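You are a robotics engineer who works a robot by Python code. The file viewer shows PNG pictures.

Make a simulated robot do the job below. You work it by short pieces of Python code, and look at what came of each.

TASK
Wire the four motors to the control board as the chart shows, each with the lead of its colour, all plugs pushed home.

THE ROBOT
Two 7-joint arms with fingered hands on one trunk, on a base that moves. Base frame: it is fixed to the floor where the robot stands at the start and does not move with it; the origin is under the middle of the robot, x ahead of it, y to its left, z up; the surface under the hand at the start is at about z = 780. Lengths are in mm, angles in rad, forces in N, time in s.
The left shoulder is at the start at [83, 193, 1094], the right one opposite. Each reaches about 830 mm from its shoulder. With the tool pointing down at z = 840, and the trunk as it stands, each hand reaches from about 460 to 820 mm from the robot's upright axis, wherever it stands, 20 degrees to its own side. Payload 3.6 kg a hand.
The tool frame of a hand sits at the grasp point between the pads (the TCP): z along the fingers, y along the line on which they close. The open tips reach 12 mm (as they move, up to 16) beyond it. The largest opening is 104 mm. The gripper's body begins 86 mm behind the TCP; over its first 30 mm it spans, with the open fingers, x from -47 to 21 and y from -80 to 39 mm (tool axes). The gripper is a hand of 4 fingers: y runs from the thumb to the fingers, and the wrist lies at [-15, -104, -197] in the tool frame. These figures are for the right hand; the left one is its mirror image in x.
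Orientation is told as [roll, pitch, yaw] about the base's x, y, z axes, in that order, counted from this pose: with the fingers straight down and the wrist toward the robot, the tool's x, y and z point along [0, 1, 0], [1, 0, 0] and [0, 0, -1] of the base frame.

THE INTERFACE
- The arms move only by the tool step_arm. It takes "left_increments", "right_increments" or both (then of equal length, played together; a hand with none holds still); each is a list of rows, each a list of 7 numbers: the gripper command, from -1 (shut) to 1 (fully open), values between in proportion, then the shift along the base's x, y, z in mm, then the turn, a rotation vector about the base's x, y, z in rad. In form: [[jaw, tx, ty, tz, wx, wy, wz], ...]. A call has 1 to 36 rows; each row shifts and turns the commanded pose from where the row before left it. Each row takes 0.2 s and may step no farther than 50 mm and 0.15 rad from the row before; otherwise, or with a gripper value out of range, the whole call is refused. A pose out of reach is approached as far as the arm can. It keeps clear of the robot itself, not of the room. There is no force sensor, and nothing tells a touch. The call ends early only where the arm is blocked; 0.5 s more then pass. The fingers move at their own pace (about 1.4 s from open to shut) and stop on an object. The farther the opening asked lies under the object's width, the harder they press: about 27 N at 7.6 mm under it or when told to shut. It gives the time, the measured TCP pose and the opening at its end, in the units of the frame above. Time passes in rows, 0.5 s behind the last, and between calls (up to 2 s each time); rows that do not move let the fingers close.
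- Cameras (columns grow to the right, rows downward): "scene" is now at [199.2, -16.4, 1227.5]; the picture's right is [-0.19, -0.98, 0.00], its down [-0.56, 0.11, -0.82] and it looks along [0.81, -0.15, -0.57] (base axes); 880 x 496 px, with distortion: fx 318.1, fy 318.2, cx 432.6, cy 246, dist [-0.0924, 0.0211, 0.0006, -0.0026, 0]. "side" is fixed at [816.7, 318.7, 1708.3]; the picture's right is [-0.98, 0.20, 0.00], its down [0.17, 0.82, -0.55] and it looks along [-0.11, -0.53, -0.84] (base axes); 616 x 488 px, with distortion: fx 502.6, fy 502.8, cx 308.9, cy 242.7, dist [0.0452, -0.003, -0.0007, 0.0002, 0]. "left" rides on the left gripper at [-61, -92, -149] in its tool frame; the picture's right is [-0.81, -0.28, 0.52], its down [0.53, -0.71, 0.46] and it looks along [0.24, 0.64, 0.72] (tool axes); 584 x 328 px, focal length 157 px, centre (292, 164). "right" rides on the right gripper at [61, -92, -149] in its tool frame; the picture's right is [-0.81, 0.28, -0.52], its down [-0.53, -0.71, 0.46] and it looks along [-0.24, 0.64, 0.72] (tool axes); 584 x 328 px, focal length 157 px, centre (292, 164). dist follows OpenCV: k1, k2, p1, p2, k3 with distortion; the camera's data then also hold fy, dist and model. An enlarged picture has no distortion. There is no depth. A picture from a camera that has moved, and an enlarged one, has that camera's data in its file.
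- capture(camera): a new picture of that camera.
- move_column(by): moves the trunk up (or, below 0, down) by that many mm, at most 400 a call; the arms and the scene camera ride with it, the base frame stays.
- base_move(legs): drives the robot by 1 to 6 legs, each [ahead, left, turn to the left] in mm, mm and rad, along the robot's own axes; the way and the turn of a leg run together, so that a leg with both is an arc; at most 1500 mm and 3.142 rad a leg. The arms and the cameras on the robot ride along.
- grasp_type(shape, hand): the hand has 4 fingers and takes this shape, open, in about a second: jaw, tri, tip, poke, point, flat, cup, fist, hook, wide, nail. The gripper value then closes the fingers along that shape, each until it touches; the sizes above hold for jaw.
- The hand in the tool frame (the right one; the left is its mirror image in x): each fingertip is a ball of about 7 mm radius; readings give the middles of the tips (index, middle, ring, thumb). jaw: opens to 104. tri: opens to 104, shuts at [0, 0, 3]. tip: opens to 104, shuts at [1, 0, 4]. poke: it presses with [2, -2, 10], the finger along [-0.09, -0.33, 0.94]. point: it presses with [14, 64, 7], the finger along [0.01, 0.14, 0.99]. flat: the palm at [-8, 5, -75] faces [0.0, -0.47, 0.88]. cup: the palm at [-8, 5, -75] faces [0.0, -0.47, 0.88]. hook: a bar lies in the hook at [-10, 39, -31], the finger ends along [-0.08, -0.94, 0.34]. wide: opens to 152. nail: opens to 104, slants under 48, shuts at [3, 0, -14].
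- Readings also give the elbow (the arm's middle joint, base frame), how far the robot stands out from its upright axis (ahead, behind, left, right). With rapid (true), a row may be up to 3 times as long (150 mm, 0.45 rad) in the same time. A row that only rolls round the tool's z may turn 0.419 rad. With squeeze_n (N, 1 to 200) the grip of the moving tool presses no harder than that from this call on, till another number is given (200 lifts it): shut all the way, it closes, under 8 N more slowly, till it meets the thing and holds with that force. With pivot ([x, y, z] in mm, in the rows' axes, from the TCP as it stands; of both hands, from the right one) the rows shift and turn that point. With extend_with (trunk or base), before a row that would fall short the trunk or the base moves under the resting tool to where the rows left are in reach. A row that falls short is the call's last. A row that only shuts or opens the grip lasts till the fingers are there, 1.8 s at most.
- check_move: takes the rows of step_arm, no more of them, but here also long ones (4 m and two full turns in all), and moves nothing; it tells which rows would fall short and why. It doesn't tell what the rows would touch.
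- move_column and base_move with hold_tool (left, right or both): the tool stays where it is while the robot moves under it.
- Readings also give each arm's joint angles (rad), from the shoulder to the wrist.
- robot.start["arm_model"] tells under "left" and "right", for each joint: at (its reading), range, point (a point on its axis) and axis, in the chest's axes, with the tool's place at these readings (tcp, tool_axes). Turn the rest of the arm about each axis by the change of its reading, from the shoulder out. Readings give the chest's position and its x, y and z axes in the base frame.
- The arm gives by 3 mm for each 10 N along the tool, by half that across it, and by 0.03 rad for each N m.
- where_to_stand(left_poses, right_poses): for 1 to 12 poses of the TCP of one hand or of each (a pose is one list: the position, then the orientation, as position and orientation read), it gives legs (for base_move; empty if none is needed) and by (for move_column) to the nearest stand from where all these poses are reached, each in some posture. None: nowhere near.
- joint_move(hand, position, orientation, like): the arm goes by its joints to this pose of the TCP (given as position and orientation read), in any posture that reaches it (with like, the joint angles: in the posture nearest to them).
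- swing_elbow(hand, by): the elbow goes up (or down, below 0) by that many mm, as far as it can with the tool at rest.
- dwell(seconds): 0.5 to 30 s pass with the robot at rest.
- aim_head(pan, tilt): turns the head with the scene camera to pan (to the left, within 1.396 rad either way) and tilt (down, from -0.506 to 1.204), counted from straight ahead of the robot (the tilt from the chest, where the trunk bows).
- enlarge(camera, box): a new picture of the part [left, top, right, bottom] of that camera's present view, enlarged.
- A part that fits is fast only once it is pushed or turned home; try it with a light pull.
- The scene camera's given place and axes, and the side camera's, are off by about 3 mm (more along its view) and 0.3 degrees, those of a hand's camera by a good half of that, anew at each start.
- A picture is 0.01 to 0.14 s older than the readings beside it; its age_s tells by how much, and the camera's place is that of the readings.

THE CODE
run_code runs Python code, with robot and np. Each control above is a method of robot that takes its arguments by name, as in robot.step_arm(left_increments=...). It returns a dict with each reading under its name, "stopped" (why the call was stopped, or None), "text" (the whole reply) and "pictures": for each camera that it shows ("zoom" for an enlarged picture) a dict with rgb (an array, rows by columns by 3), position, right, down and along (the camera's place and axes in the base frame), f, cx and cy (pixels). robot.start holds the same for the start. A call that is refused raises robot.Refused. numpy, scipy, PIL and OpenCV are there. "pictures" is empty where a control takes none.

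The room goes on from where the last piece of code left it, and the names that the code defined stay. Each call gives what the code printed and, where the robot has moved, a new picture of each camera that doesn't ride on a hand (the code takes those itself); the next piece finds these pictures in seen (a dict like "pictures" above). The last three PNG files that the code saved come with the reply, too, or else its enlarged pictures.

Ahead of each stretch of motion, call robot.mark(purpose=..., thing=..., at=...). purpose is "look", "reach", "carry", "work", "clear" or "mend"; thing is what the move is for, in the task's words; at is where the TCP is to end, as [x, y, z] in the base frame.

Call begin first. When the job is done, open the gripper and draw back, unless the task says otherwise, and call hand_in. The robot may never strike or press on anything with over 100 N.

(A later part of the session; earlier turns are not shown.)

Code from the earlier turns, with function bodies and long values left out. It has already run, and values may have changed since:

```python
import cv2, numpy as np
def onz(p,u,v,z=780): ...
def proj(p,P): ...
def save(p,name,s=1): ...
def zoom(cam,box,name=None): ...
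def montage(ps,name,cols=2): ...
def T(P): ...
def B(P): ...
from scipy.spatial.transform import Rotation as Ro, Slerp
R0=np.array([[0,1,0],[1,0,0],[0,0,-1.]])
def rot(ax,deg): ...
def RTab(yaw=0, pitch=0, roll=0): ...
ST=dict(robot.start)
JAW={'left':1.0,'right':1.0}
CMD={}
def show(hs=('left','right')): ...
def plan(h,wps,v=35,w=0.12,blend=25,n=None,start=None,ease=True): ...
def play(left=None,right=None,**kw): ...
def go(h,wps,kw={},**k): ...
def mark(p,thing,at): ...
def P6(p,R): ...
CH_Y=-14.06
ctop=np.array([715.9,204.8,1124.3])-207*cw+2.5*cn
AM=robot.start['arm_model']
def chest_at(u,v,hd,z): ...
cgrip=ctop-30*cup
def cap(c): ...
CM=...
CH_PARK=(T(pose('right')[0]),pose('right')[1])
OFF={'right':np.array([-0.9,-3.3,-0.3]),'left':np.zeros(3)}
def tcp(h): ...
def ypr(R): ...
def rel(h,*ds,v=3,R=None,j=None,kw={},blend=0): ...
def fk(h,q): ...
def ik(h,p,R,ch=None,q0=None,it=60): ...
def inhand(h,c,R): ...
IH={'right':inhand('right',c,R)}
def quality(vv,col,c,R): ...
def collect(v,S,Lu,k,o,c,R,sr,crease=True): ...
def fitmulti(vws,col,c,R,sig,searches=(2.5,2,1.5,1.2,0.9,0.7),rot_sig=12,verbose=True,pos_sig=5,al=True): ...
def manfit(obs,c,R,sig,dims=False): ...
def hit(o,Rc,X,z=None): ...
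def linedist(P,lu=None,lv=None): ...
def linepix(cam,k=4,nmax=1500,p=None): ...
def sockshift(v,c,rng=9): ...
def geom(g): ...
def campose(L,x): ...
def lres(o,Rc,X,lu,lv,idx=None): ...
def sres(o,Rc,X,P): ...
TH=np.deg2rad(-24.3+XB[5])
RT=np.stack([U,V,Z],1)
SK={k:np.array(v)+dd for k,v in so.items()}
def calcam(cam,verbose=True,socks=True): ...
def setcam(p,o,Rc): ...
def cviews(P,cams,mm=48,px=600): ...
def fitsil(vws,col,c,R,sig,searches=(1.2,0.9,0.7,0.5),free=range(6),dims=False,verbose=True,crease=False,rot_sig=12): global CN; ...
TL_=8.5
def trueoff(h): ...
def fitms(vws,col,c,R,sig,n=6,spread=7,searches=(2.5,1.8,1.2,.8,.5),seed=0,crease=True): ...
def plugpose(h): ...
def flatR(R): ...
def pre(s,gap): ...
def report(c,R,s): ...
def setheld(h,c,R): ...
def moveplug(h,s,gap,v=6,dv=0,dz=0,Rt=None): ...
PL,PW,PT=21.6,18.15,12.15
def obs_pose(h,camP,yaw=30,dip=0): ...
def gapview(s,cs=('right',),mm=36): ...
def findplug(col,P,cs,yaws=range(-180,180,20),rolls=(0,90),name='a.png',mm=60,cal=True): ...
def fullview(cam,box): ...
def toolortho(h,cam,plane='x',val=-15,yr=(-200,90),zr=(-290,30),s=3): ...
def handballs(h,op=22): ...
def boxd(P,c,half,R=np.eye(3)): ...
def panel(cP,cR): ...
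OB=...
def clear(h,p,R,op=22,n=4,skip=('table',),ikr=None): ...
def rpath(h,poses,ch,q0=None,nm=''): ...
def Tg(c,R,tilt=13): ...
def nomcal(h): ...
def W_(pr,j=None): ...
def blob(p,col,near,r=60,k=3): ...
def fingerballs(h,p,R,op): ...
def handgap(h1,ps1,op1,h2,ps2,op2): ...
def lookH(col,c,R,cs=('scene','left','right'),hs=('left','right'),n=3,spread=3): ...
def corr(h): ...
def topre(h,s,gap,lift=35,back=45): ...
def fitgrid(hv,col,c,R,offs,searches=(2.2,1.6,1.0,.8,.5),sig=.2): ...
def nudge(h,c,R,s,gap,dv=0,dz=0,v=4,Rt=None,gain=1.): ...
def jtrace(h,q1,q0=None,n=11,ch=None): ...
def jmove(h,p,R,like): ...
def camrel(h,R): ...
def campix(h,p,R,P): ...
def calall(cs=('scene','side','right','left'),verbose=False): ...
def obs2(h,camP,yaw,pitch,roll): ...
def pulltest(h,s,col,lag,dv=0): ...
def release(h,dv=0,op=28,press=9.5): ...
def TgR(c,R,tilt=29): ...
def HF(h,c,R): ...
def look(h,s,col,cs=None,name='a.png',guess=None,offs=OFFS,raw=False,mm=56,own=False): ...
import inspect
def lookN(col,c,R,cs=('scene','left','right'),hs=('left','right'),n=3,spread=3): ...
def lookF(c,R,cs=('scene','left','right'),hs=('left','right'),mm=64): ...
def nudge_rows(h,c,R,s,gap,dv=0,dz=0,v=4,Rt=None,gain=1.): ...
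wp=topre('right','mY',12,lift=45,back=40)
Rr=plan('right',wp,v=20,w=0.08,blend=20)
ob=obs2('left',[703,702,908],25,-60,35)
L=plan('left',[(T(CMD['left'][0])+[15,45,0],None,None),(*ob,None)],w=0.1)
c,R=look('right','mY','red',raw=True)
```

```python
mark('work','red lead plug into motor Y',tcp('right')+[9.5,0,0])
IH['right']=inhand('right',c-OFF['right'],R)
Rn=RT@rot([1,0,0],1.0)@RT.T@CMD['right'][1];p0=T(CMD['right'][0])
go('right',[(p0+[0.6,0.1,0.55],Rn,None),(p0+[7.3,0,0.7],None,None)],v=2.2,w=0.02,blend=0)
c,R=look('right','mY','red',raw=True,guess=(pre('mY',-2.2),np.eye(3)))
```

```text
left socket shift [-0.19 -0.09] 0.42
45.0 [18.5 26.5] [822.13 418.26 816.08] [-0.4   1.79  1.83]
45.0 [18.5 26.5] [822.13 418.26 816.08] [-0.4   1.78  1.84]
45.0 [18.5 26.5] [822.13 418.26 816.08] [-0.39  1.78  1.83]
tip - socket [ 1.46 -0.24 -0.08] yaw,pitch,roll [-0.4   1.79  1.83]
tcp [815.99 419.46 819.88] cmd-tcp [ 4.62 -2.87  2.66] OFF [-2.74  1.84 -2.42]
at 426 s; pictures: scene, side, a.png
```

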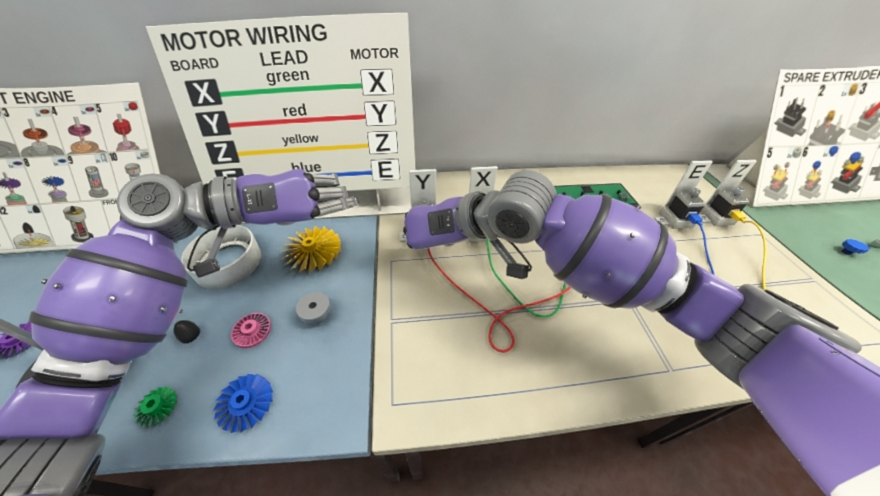

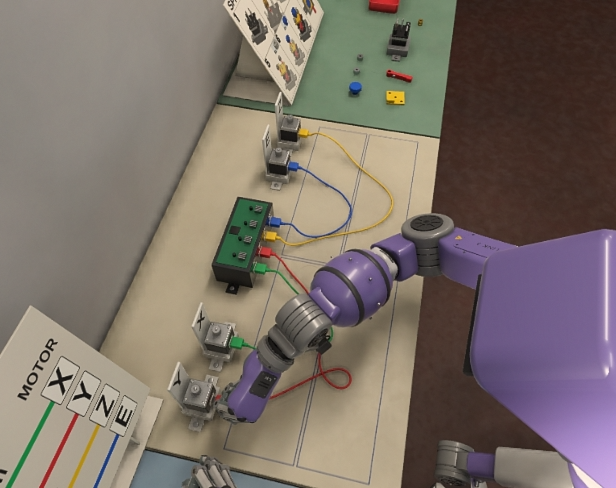

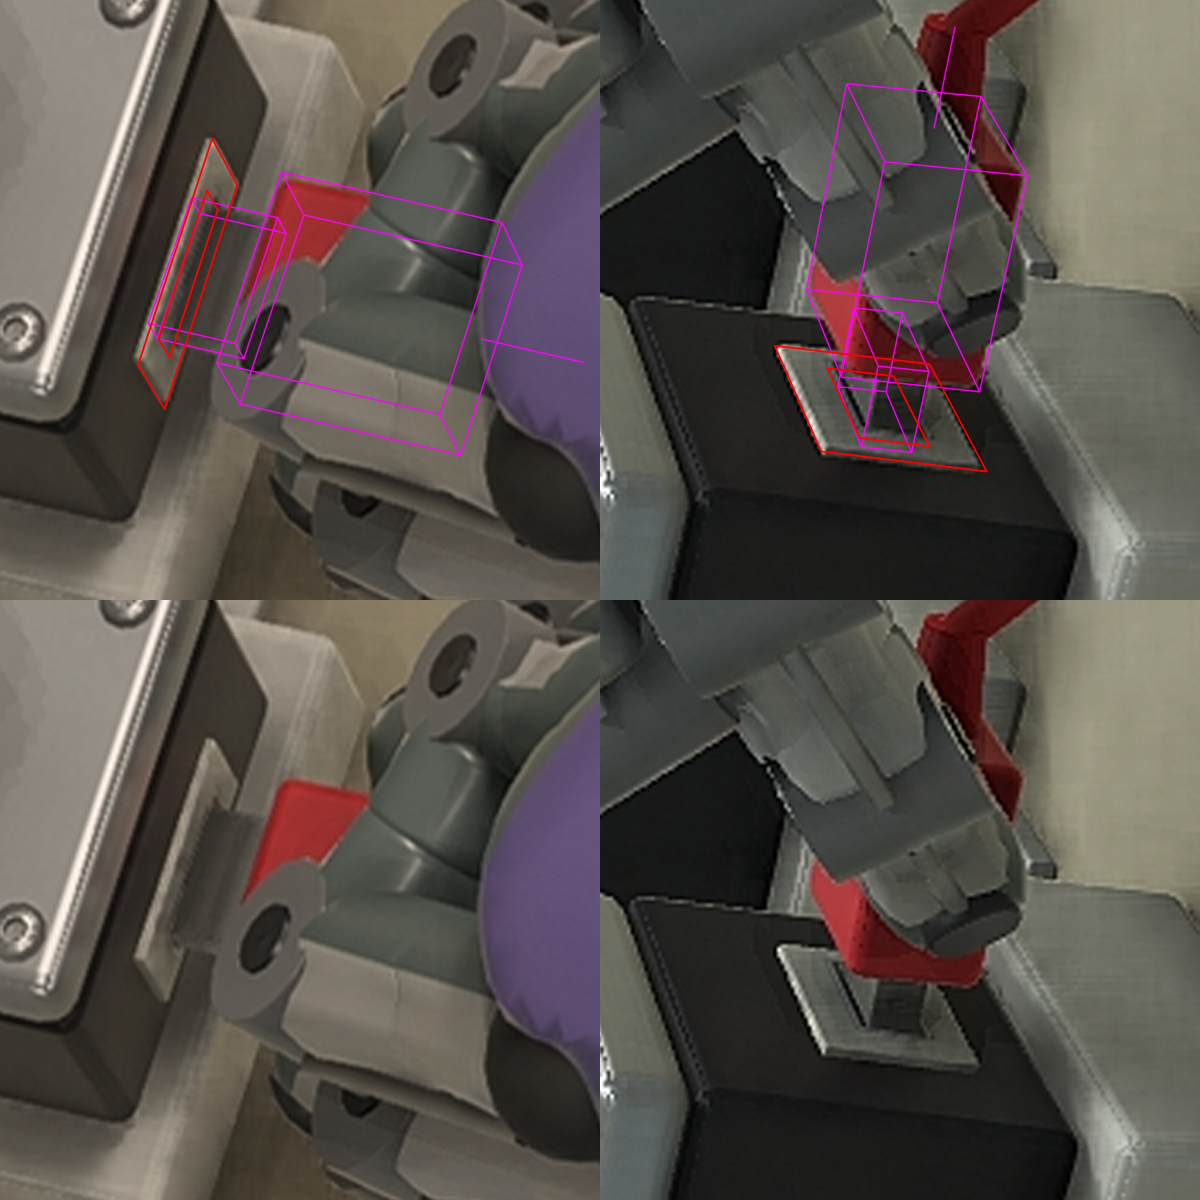

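```python
rel('right',[13.5,-2.3,-1.0],v=2.5)
c,R=look('right','mY','red',raw=True,guess=(pre('mY',-8.0),np.eye(3)))
```

```text
left socket shift [0.09 0.19] 0.34
38.0 [11. 27.] [828.82 417.95 815.38] [-0.73  0.75  0.78]
38.0 [11. 27.] [828.83 417.95 815.37] [-0.68  0.74  0.8 ]
38.0 [11. 27.] [828.82 417.95 815.38] [-0.72  0.75  0.78]
tip - socket [ 8.16 -0.66 -0.43] yaw,pitch,roll [-0.73  0.75  0.78]
tcp [823.12 419.69 818.98] cmd-tcp [11.   -5.4   2.56] OFF [-2.74  1.84 -2.42]
at 427 s; pictures: scene, side, a.png
```

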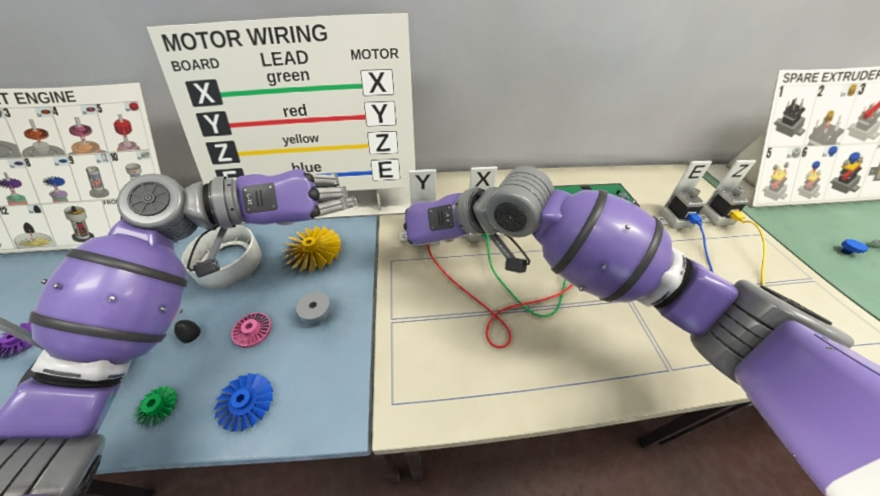

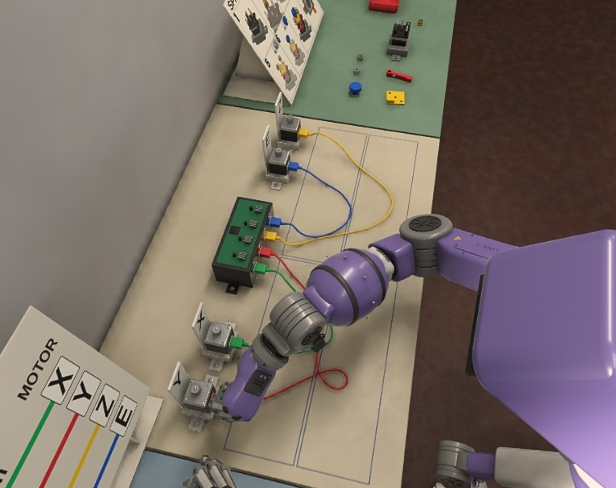

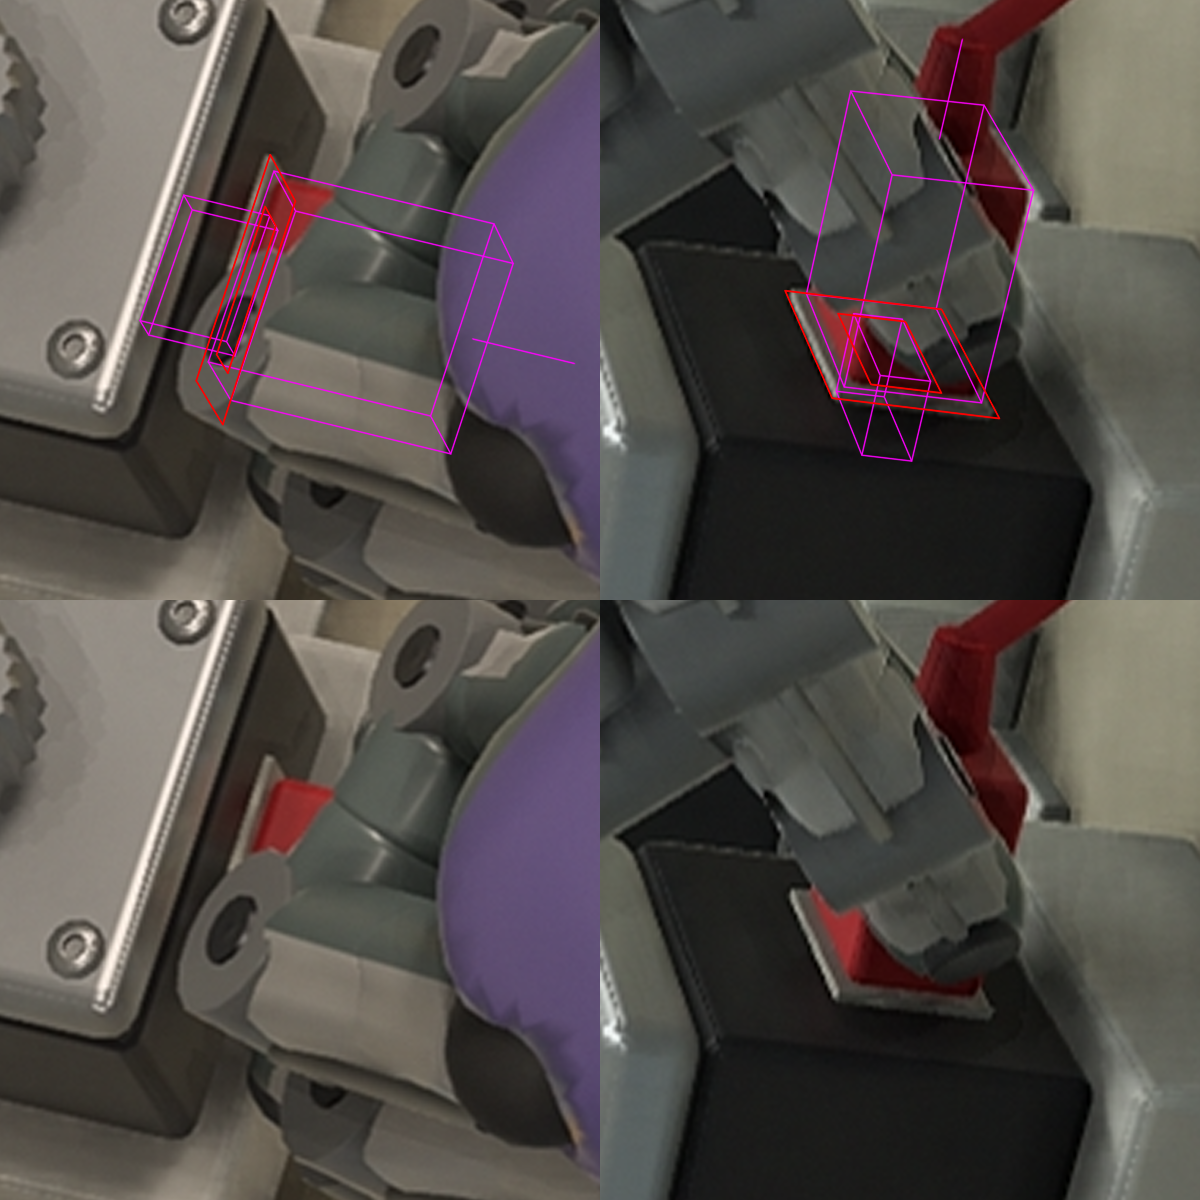

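```python
rel('right',[-14,2.5,0.5],v=4)
c,R=look('right','mY','red',raw=True,guess=(pre('mY',-8.1),np.eye(3)))
```

```text
left socket shift [0.   0.19] 0.4
53.25 [22.   31.25] [828.67 417.88 815.74] [-1.26  2.14 -1.49]
53.25 [22.   31.25] [828.67 417.88 815.74] [-1.26  2.14 -1.49]
53.25 [22.   31.25] [828.67 417.88 815.74] [-1.25  2.14 -1.48]
tip - socket [ 7.99 -0.9  -0.53] yaw,pitch,roll [-1.26  2.14 -1.49]
tcp [820.41 418.15 818.58] cmd-tcp [-0.3  -1.36  3.46] OFF [-2.74  1.84 -2.42]
at 429 s; pictures: scene, side, a.png
```

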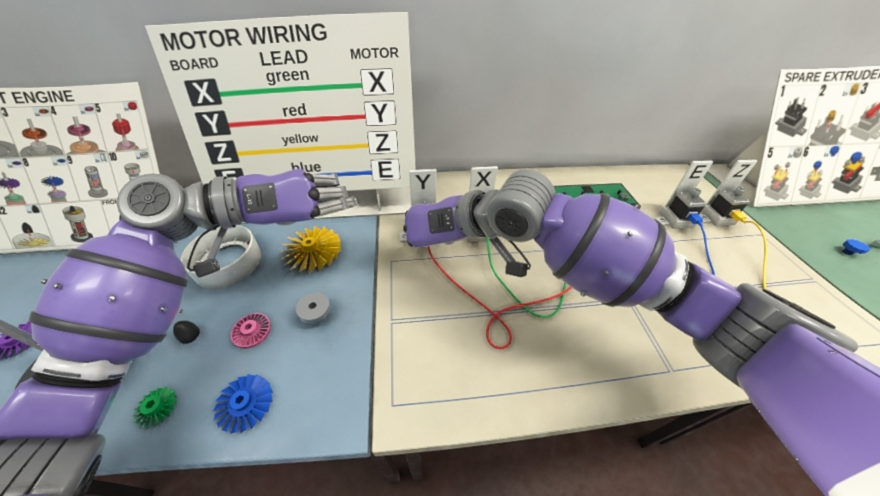

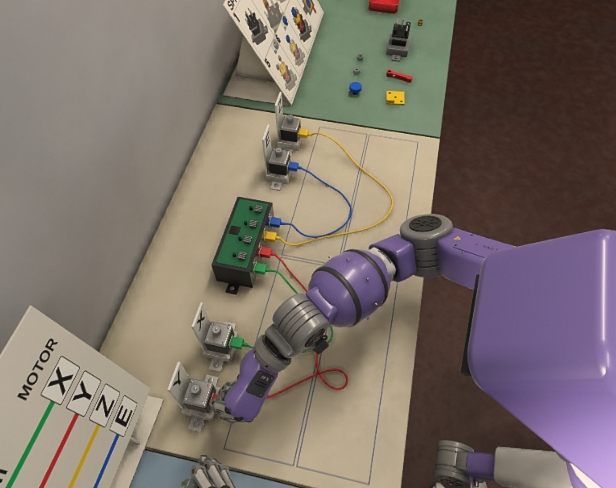

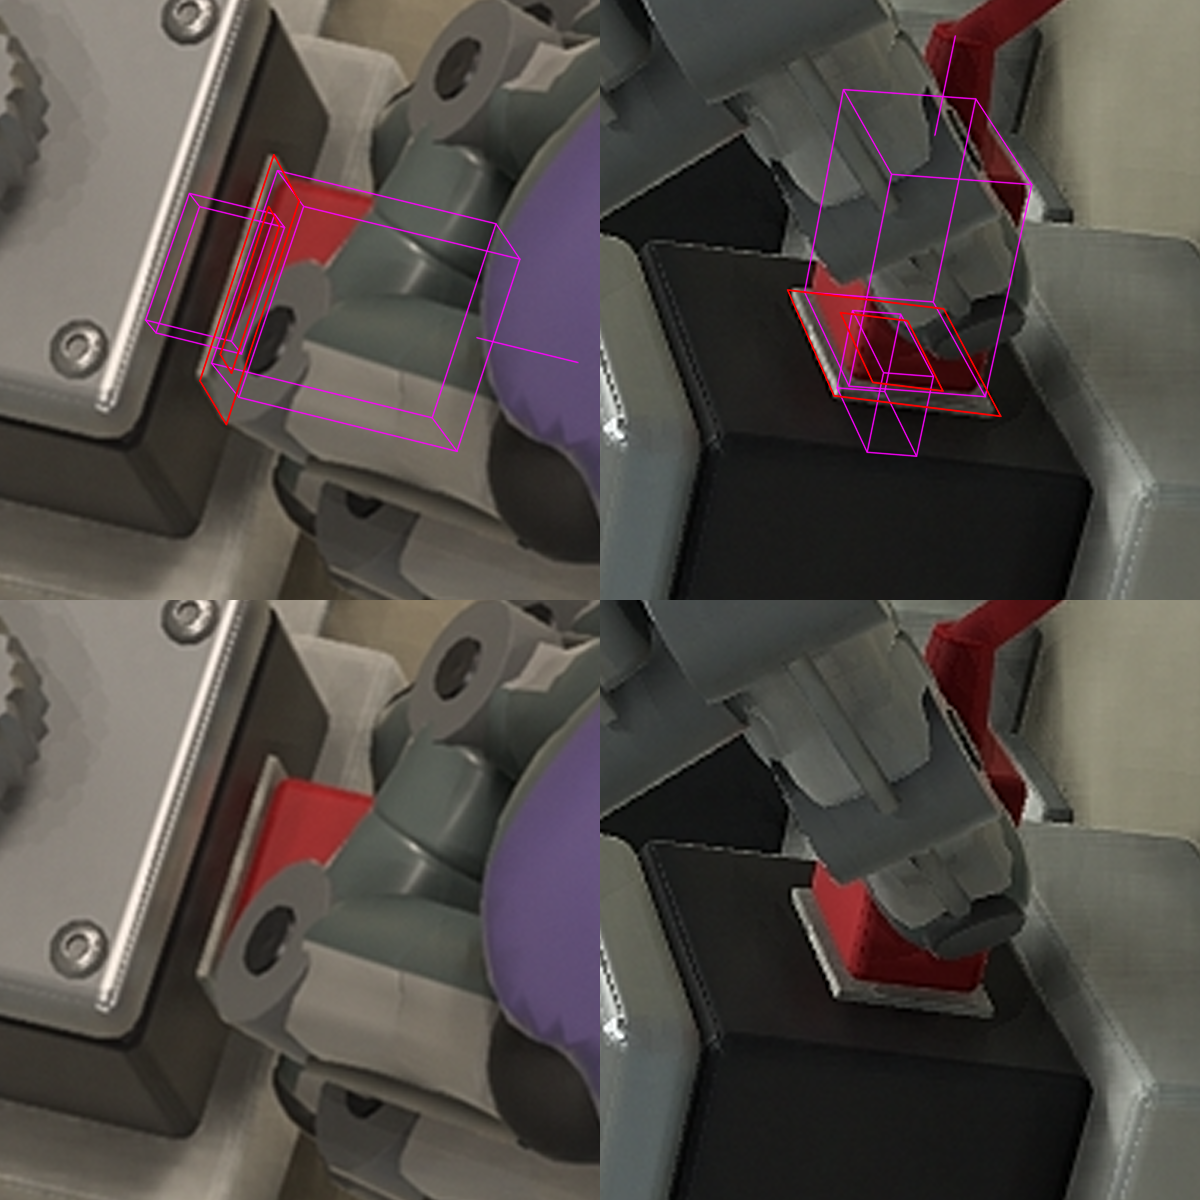

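```python
release('right',dv=-1.8,op=27,press=9.0)
zr=(RT.T@CMD['right'][1])[:,2];p0=T(CMD['right'][0])
mark('clear','red lead plug in motor Y',p0-60*zr)
rel('right',-60*zr,v=15)
c,R=look('right','mY','red',raw=True,guess=(pre('mY',-8.1),np.eye(3)))
show()
```

```text
left socket shift [0.   0.19] 0.37
91.25 [35.5  55.75] [828.65 418.36 815.57] [-0.3   0.68  3.17]
91.25 [35.5  55.75] [828.65 418.36 815.57] [-0.3   0.68  3.17]
91.25 [35.5  55.75] [828.65 418.36 815.57] [-0.3   0.68  3.17]
tip - socket [ 7.98 -0.1  -0.21] yaw,pitch,roll [-0.3   0.68  3.17]
tcp [781.6  416.99 862.08] cmd-tcp [ 1.95 -2.67  3.18] OFF [-2.74  1.84 -2.42]
left T [802.18 544.87 919.2 ] rpy [  56.55  -24.12 -116.08] w 23.3 err [-0.39 -0.99  1.69] [ 0.1   0.08 -0.09] elbow [464.03 812.66 881.2 ] q [ 1.13  0.59 -0.29  1.65  1.87 -1.12 -1.86]
right T [784.33 415.15 864.5 ] rpy [-43.95   0.86  93.56] w 30.0 err [ 0.79  0.83 -0.76] [-0.19 -0.04 -0.04] elbow [508.17  72.92 945.  ] q [ 1.47  0.71 -0.97  2.    0.95 -0.93 -0.8 ]
base [219.51 447.24] 0.17 chest [ 284.57  449.97 1103.1 ] t 434.7
at 435 s; pictures: scene, side, a.png
```

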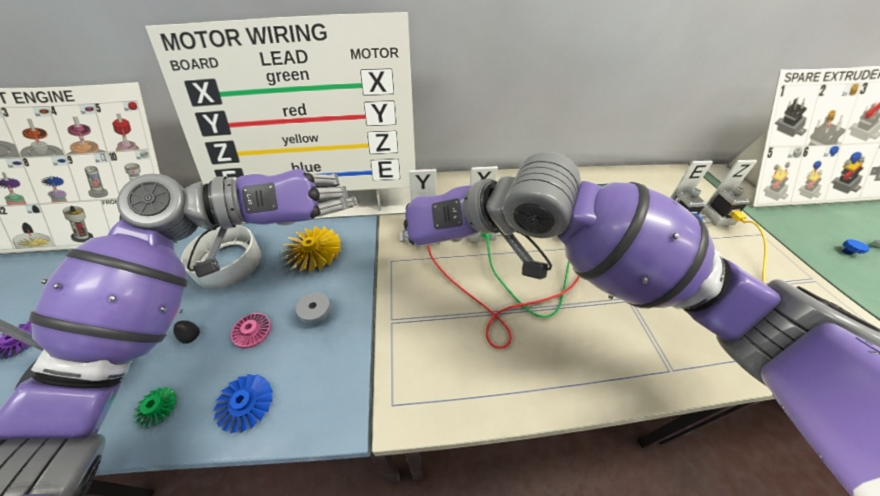

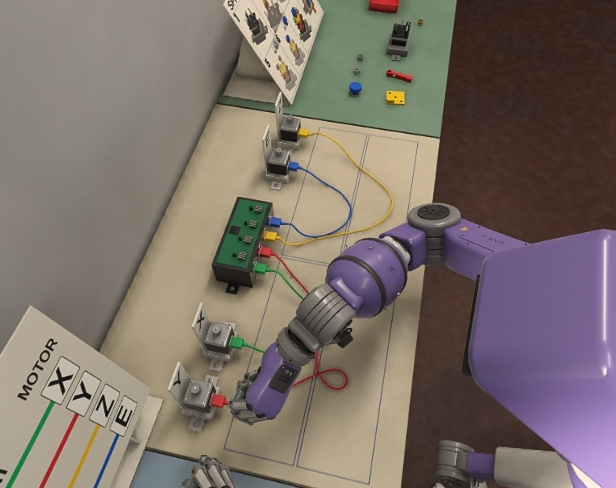

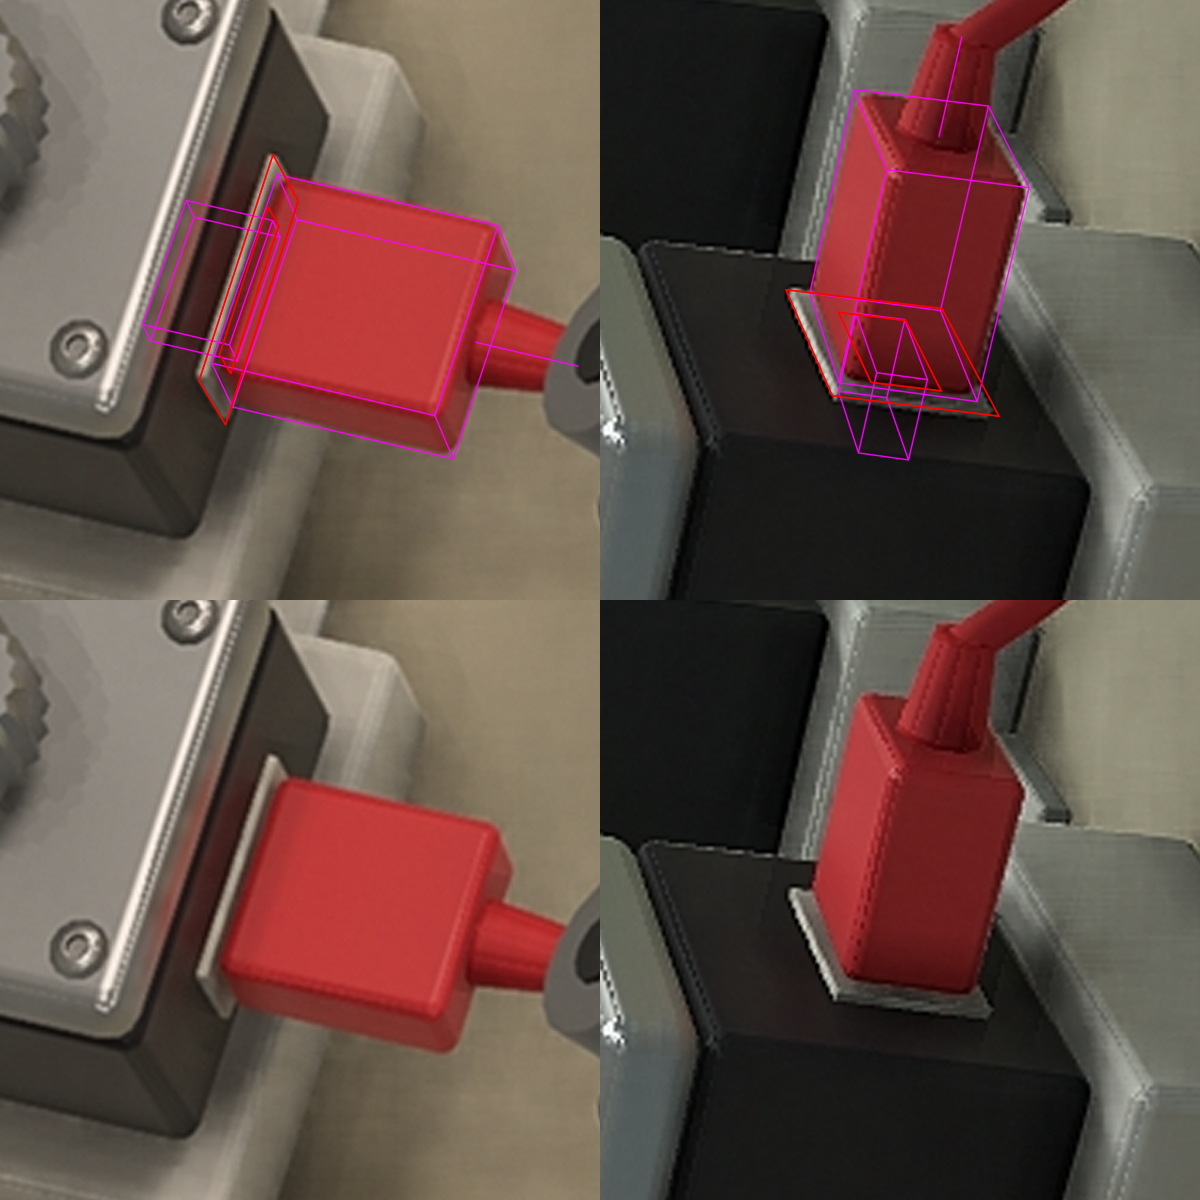

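```python
COL={'X':'green','Y':'red','Z':'yellow','E':'blue'}
def allplugs(cs=('side',),name='a.png'):
    calall(cs);ims=[];out={}
    for s in('bX','bY','bZ','bE','mX','mY','mZ','mE'):
        c0=pre(s,-8.1);hv=cviews(c0+[6,0,0],cs,mm=56)
        try:
            cc,RR,vv=fitsil(hv,COL[s[1]],c0,np.eye(3),[.2]*len(cs),(1.6,1.0,.6),free=(0,1,5),verbose=False)
            cc,RR,vv=fitsil(hv,COL[s[1]],cc,RR,[.2]*len(cs),(.8,.5),free=(0,1,5),verbose=False,crease=True)
            tip=cc+RR[:,0]*(PL/2+TL_);out[s]=tip-SK[s];print(s,(tip-SK[s]).round(2),ypr(RR).round(1),quality(vv,COL[s[1]],cc,RR)[0])
        except Exception as e: print(s,'fail',e)
        ims.append(cv2.resize(hv[0]['rgb'],(480,480),interpolation=cv2.INTER_AREA))
    montage(ims,name,4);return out
o=allplugs()
```

```text
bX [ 8.19 -0.2   0.  ] [-0.5  0.   0. ] 34.75
bY [8.17 0.41 0.  ] [0.1 0.  0. ] 31.75
bZ [7.87 0.79 0.  ] [3. 0. 0.] 30.25
bE [7.96 0.68 0.  ] [0.7 0.  0. ] 65.0
mX [8.08 0.44 0.  ] [0.9 0.  0. ] 30.75
mY [ 8.03 -0.    0.  ] [-0.4  0.   0. ] 33.5
mZ [8.12 1.05 0.  ] [0.1 0.  0. ] 62.25
mE [7.81 0.79 0.  ] [-0.6  0.   0. ] 60.5
at 435 s; pictures: a.png
```

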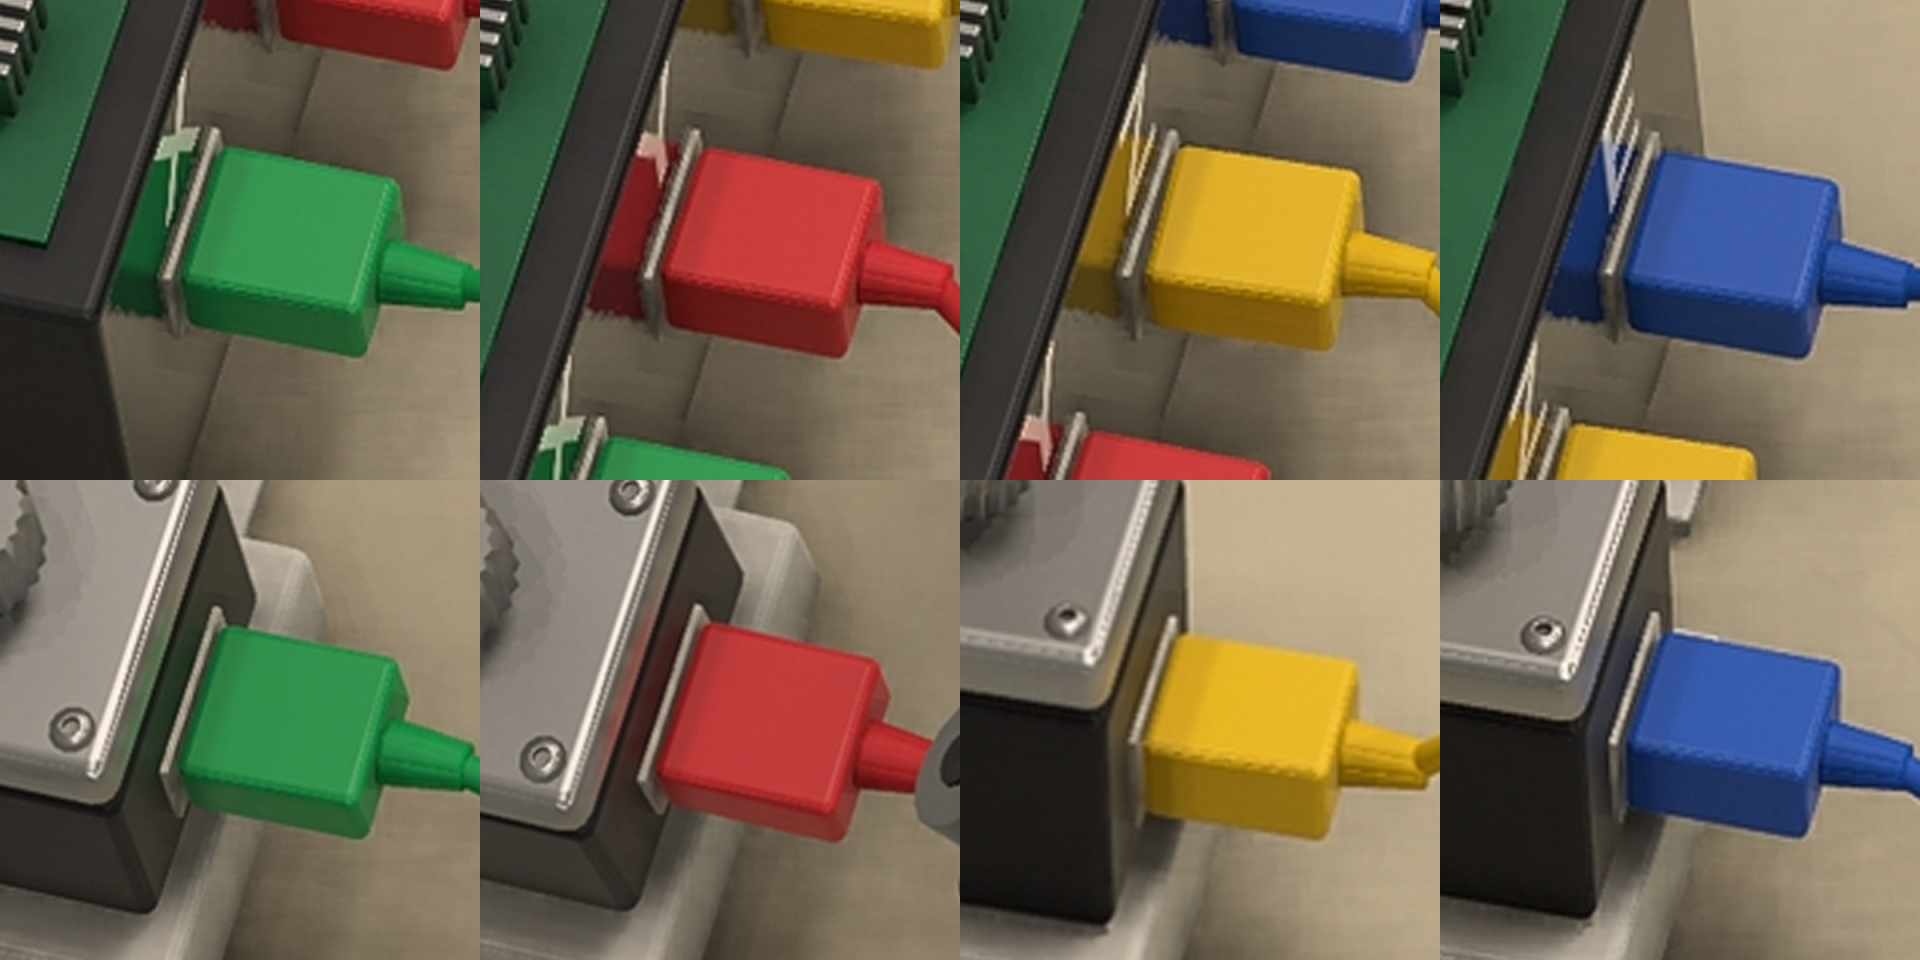

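```python
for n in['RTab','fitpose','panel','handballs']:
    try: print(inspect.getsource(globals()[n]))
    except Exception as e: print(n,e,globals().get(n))
print(CM)
print(CH_PARK,CH_Y,cgrip,ctop)
print('origin',T([0,0,0]),np.rad2deg(TH))
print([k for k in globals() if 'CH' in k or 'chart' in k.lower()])
print({k:v for k,v in ST.items() if 'stand' in k or 'out' in k})
```

```text
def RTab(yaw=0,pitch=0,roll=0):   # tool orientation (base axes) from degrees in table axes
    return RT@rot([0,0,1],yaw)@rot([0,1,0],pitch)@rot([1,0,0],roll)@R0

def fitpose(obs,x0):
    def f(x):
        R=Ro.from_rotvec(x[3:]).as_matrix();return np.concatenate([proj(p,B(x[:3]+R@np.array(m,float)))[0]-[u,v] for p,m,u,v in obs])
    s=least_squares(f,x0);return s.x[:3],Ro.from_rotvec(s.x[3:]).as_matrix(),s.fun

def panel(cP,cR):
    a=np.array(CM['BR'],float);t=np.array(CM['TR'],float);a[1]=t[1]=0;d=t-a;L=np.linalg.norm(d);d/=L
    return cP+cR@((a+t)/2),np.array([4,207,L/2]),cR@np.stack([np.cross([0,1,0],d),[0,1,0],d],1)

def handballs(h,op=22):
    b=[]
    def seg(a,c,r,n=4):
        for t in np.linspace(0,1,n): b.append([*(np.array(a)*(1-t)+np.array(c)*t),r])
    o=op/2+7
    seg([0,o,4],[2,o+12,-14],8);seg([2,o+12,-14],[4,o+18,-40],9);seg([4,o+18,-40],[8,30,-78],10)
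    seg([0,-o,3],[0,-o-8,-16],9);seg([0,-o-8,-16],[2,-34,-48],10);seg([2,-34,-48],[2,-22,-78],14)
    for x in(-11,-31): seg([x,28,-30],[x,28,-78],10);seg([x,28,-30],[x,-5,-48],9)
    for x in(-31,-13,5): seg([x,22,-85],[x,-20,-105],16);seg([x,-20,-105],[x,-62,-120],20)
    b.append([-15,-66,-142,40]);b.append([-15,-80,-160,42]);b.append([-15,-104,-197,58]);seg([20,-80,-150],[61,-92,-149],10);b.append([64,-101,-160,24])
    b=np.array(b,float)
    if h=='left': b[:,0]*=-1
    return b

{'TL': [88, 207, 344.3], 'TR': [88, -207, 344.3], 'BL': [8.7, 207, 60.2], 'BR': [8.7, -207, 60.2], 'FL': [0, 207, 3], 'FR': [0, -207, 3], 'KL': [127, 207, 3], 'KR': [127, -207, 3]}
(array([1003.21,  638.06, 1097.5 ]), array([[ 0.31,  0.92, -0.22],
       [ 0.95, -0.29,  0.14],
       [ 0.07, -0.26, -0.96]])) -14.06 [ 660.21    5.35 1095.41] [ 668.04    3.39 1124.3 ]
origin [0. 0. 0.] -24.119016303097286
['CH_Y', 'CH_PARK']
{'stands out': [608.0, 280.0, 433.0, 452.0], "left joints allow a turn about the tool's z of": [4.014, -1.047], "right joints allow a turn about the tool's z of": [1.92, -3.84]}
at 435 s; pictures: none, as the robot has not moved
```

```python
print(np.array(AM['left']['range']).round(2).tolist())
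print(np.array(AM['right']['range']).round(2).tolist())
print(np.rad2deg(Ro.from_matrix(RT.T@CH_PARK[1]@R0.T).as_euler('xyz')))
gp=np.array([1012,636,1096.])
for h,stands in(('left',[(219,447,0),(290,447,0),(297,480,-12),(297,540,-24)]),('right',[(297,634,24),(297,700,12)])):
  for st in stands:
    for z in(1105.5,1190,1265):
      for pt in(0,10):
        ch=chest_at(*st,z);k=ik(h,gp,RTab(0,pt),ch,it=120)
        k2=ik(h,gp+[-20,0,140],RTab(0,pt),ch,k['q'],it=80)
        print(h,st,z,pt,k['err'],k['marg'],k['q'].round(2),k['elbow'].round(),'| up',k2['err'],k2['marg'])
```

```text
[[-1.15, 2.97], [-0.4, 2.57], [-2.57, 2.57], [0.03, 2.51], [-2.86, 2.86], [-2.01, 2.01], [-3.0, 3.0]]
[[-1.15, 2.97], [-0.4, 2.57], [-2.57, 2.57], [0.03, 2.51], [-2.86, 2.86], [-2.01, 2.01], [-3.0, 3.0]]
[ 4.07 14.78  6.87]
left (219, 447, 0) 1105.5 0 36.6 0.29 [ 2.34  0.12 -0.75  0.32  0.68 -1.35  0.1 ] [ 602.  656. 1177.] | up 74.3 0.29
left (219, 447, 0) 1105.5 10 73.5 0.25 [ 2.37  0.11 -0.82  0.28  0.71 -1.5   0.09] [ 600.  653. 1184.] | up 111.8 0.25
left (219, 447, 0) 1190 0 35.5 0.25 [ 2.08  0.1  -0.73  0.28  0.65 -1.2   0.09] [ 590.  651. 1224.] | up 54.5 0.25
left (219, 447, 0) 1190 10 68.4 0.1 [ 2.14  0.05 -0.8   0.14  0.71 -1.29  0.04] [ 587.  635. 1243.] | up 87.6 0.1
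left (219, 447, 0) 1265 0 45.0 0.08 [ 1.89  0.04 -0.73  0.11  0.65 -1.    0.05] [ 573.  632. 1280.] | up 46.9 0.08
left (219, 447, 0) 1265 10 81.6 0.01 [ 1.93  0.01 -0.77  0.04  0.66 -1.15  0.02] [ 572.  624. 1292.] | up 85.6 0.01
left (290, 447, 0) 1105.5 0 0.0 0.54 [ 2.33  0.39 -1.12  0.84  1.08 -1.47  0.38] [ 663.  733. 1162.] | up 15.5 0.3
left (290, 447, 0) 1105.5 10 8.4 0.07 [ 2.47  0.06 -0.91  0.11  0.9  -1.49  0.03] [ 662.  635. 1212.] | up 51.6 0.07
left (290, 447, 0) 1190 0 0.0 0.68 [ 2.03  0.4  -1.13  0.88  1.03 -1.33  0.41] [ 647.  738. 1201.] | up 0.0 0.52
left (290, 447, 0) 1190 10 4.4 0.01 [ 2.21  0.03 -0.84  0.05  0.84 -1.32  0.  ] [ 653.  629. 1261.] | up 30.1 0.01
left (290, 447, 0) 1265 0 0.0 0.74 [ 1.75  0.34 -1.    0.78  0.87 -1.22  0.35] [ 633.  721. 1232.] | up 0.0 0.63
left (290, 447, 0) 1265 10 12.7 0.35 [ 1.84  0.16 -0.84  0.39  0.79 -1.31  0.14] [ 644.  667. 1264.] | up 19.8 0.0
left (297, 480, -12) 1105.5 0 0.0 0.45 [ 2.34  0.74 -1.21  1.19  1.14 -1.55  0.58] [ 693.  786. 1153.] | up 0.0 0.28
left (297, 480, -12) 1105.5 10 0.0 0.38 [ 2.42  0.6  -1.29  0.87  1.25 -1.63  0.43] [ 703.  746. 1177.] | up 16.1 0.22
left (297, 480, -12) 1190 0 0.0 0.62 [ 2.05  0.77 -1.25  1.23  1.09 -1.39  0.64] [ 675.  797. 1201.] | up 0.0 0.43
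left (297, 480, -12) 1190 10 0.0 0.54 [ 2.14  0.64 -1.33  0.94  1.24 -1.47  0.48] [ 689.  760. 1222.] | up 0.0 0.34
left (297, 480, -12) 1265 0 0.0 0.7 [ 1.7   0.71 -1.08  1.18  0.93 -1.31  0.61] [ 662.  788. 1224.] | up 0.0 0.57
left (297, 480, -12) 1265 10 0.0 0.64 [ 1.83  0.59 -1.21  0.88  1.11 -1.37  0.46] [ 678.  751. 1253.] | up 0.0 0.48
left (297, 540, -24) 1105.5 0 0.0 0.37 [ 2.36  0.96 -1.23  1.38  1.12 -1.64  0.72] [ 725.  822. 1147.] | up 0.0 0.17
left (297, 540, -24) 1105.5 10 0.0 0.3 [ 2.45  0.85 -1.33  1.12  1.25 -1.71  0.61] [ 733.  793. 1168.] | up 0.0 0.13
left (297, 540, -24) 1190 0 0.0 0.55 [ 2.07  0.99 -1.29  1.43  1.08 -1.46  0.8 ] [ 707.  838. 1201.] | up 0.0 0.33
left (297, 540, -24) 1190 10 0.0 0.48 [ 2.16  0.89 -1.38  1.19  1.24 -1.53  0.68] [ 718.  810. 1219.] | up 0.0 0.27
left (297, 540, -24) 1265 0 0.0 0.65 [ 1.69  0.95 -1.14  1.4   0.94 -1.36  0.81] [ 694.  836. 1230.] | up 0.0 0.48
left (297, 540, -24) 1265 10 0.0 0.61 [ 1.85  0.87 -1.32  1.16  1.16 -1.4   0.69] [ 707.  810. 1257.] | up 0.0 0.41
right (297, 634, 24) 1105.5 0 0.0 0.37 [ 2.4   0.73 -1.32  1.28  1.11 -1.63  0.87] [ 746.  418. 1165.] | up 0.0 0.21
right (297, 634, 24) 1105.5 10 0.0 0.33 [ 2.46  0.63 -1.39  1.01  1.25 -1.68  0.74] [ 747.  449. 1183.] | up 2.7 0.07
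right (297, 634, 24) 1190 0 0.0 0.53 [ 2.12  0.76 -1.38  1.33  1.05 -1.47  0.95] [ 732.  405. 1214.] | up 0.0 0.36
right (297, 634, 24) 1190 10 0.0 0.49 [ 2.18  0.66 -1.43  1.07  1.23 -1.52  0.8 ] [ 736.  434. 1230.] | up 0.0 0.3
right (297, 634, 24) 1265 0 0.0 0.64 [ 1.81  0.73 -1.31  1.28  0.93 -1.37  0.96] [ 719.  407. 1246.] | up 0.0 0.49
right (297, 634, 24) 1265 10 0.0 0.6 [ 1.89  0.63 -1.38  1.02  1.14 -1.4   0.8 ] [ 724.  437. 1265.] | up 0.0 0.43
right (297, 700, 12) 1105.5 0 0.0 0.45 [ 2.37  0.54 -1.27  1.13  1.11 -1.56  0.72] [ 712.  450. 1166.] | up 0.0 0.3
right (297, 700, 12) 1105.5 10 0.0 0.39 [ 2.43  0.4  -1.32  0.79  1.24 -1.62  0.55] [ 714.  493. 1186.] | up 21.2 0.25
right (297, 700, 12) 1190 0 0.0 0.6 [ 2.09  0.57 -1.33  1.17  1.06 -1.4   0.78] [ 697.  440. 1212.] | up 0.0 0.43
right (297, 700, 12) 1190 10 0.0 0.54 [ 2.15  0.44 -1.36  0.86  1.22 -1.47  0.61] [ 703.  481. 1229.] | up 0.0 0.37
right (297, 700, 12) 1265 0 0.0 0.7 [ 1.79  0.53 -1.24  1.11  0.92 -1.31  0.77] [ 682.  448. 1239.] | up 0.0 0.56
right (297, 700, 12) 1265 10 0.0 0.64 [ 1.87  0.4  -1.27  0.79  1.09 -1.36  0.58] [ 690.  490. 1261.] | up 0.0 0.48
at 435 s; pictures: none, as the robot has not moved
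```

```python
def topmap(cam='side',z=782,ur=(470,900),vr=(-330,480),k=1.6,p=None):
    p=p or cap(cam)
    U,V=np.meshgrid(np.arange(ur[1],ur[0],-1/k),np.arange(vr[1],vr[0],-1/k),indexing='ij')
    Pt=np.stack([U.ravel(),V.ravel(),np.full(U.size,z)],1)
    Pb=Pt@RT.T+B([0,0,0])
    q=proj(p,Pb)
    q=np.array(q).reshape(U.shape+(2,)).astype(np.float32)
    im=cv2.remap(np.ascontiguousarray(p['rgb']),q[...,0],q[...,1],cv2.INTER_CUBIC)
    f=lambda u,v:(int((vr[1]-v)*k),int((ur[1]-u)*k))
    return im,f
def foot(cen,yaw):
    Rz=rot([0,0,1],yaw)[:2,:2];return [np.array(cen)+Rz@np.array(x) for x in((-63.5,207),(63.5,207),(63.5,-207),(-63.5,-207))]
im,f=topmap()
im=im.copy()
for u in range(500,900,50): cv2.line(im,f(u,480),f(u,-330),(90,90,90),1);cv2.putText(im,str(u),f(u,478),0,0.45,(0,0,0),1)
for v in range(-300,480,50): cv2.line(im,f(900,v),f(470,v),(90,90,90),1);cv2.putText(im,str(v),f(890,v),0,0.45,(0,0,0),1)
for cen,yaw,colr in(((641,10),-14,(255,0,255)),((614,5),-9,(0,120,255))):
    cv2.polylines(im,[np.array([f(*x) for x in foot(cen,yaw)])],True,colr,2)
save(dict(rgb=im),'a.png')
```

```text
at 435 s; pictures: a.png
```

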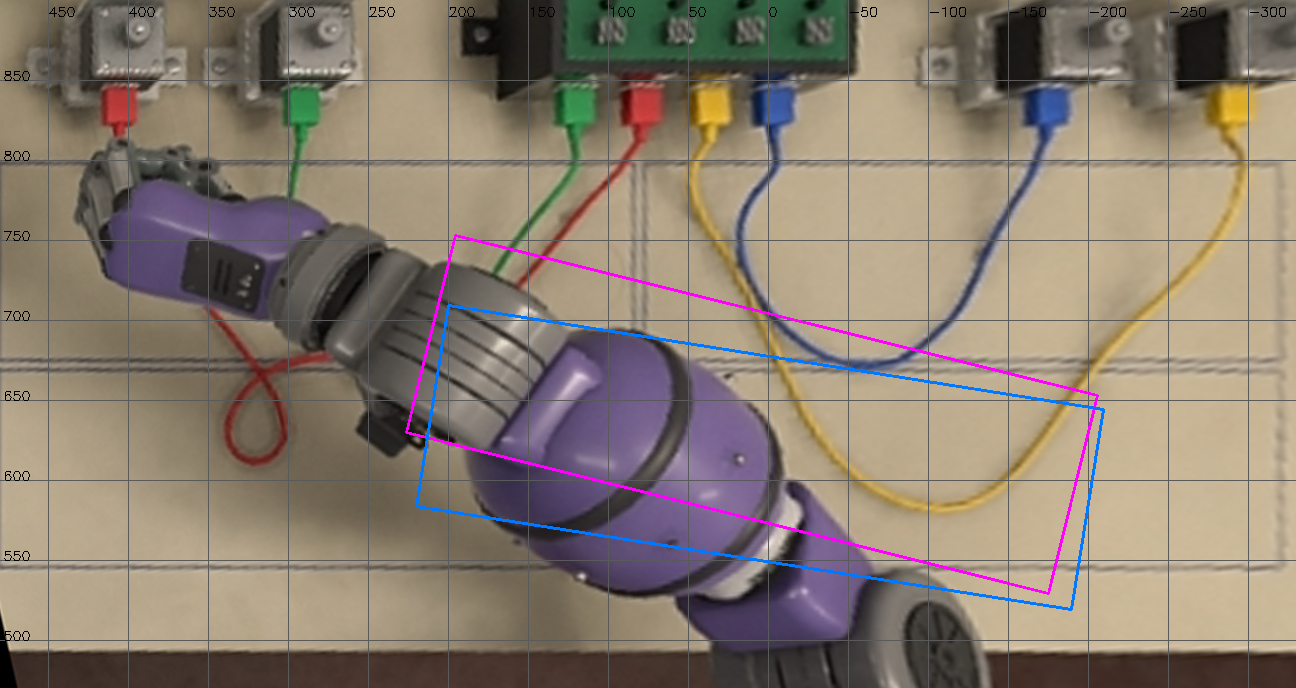

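```python
p=cap('side');ps=cap('scene')
print('toe',T(onz(p,437,455,60)),T(onz(p,437,455,0)))
z=zoom('scene',[300,400,560,496]);z2=zoom('side',[400,380,616,488])
montage([cv2.resize(z['rgb'],(880,496)),cv2.resize(z2['rgb'],(880,496))],'a.png',2)
print('leg foot',T(onz(ps,412,478,0)))
gp=np.array([1012,636,1096.])
r=robot.where_to_stand(left_poses=[P6(gp,RTab(-7,6)),P6(gp+[-20,0,145],RTab(-7,6))]);print(r['text'])
```

```text
toe [300.17 244.58  60.  ] [288.7  230.75   0.  ]
leg foot [562.15 492.15   0.  ]
legs: [[75.0, 225.0, 0.0], [0.0, 0.0, -1.047]]
by: 200.0
at 435 s; pictures: scene, side, a.png
```

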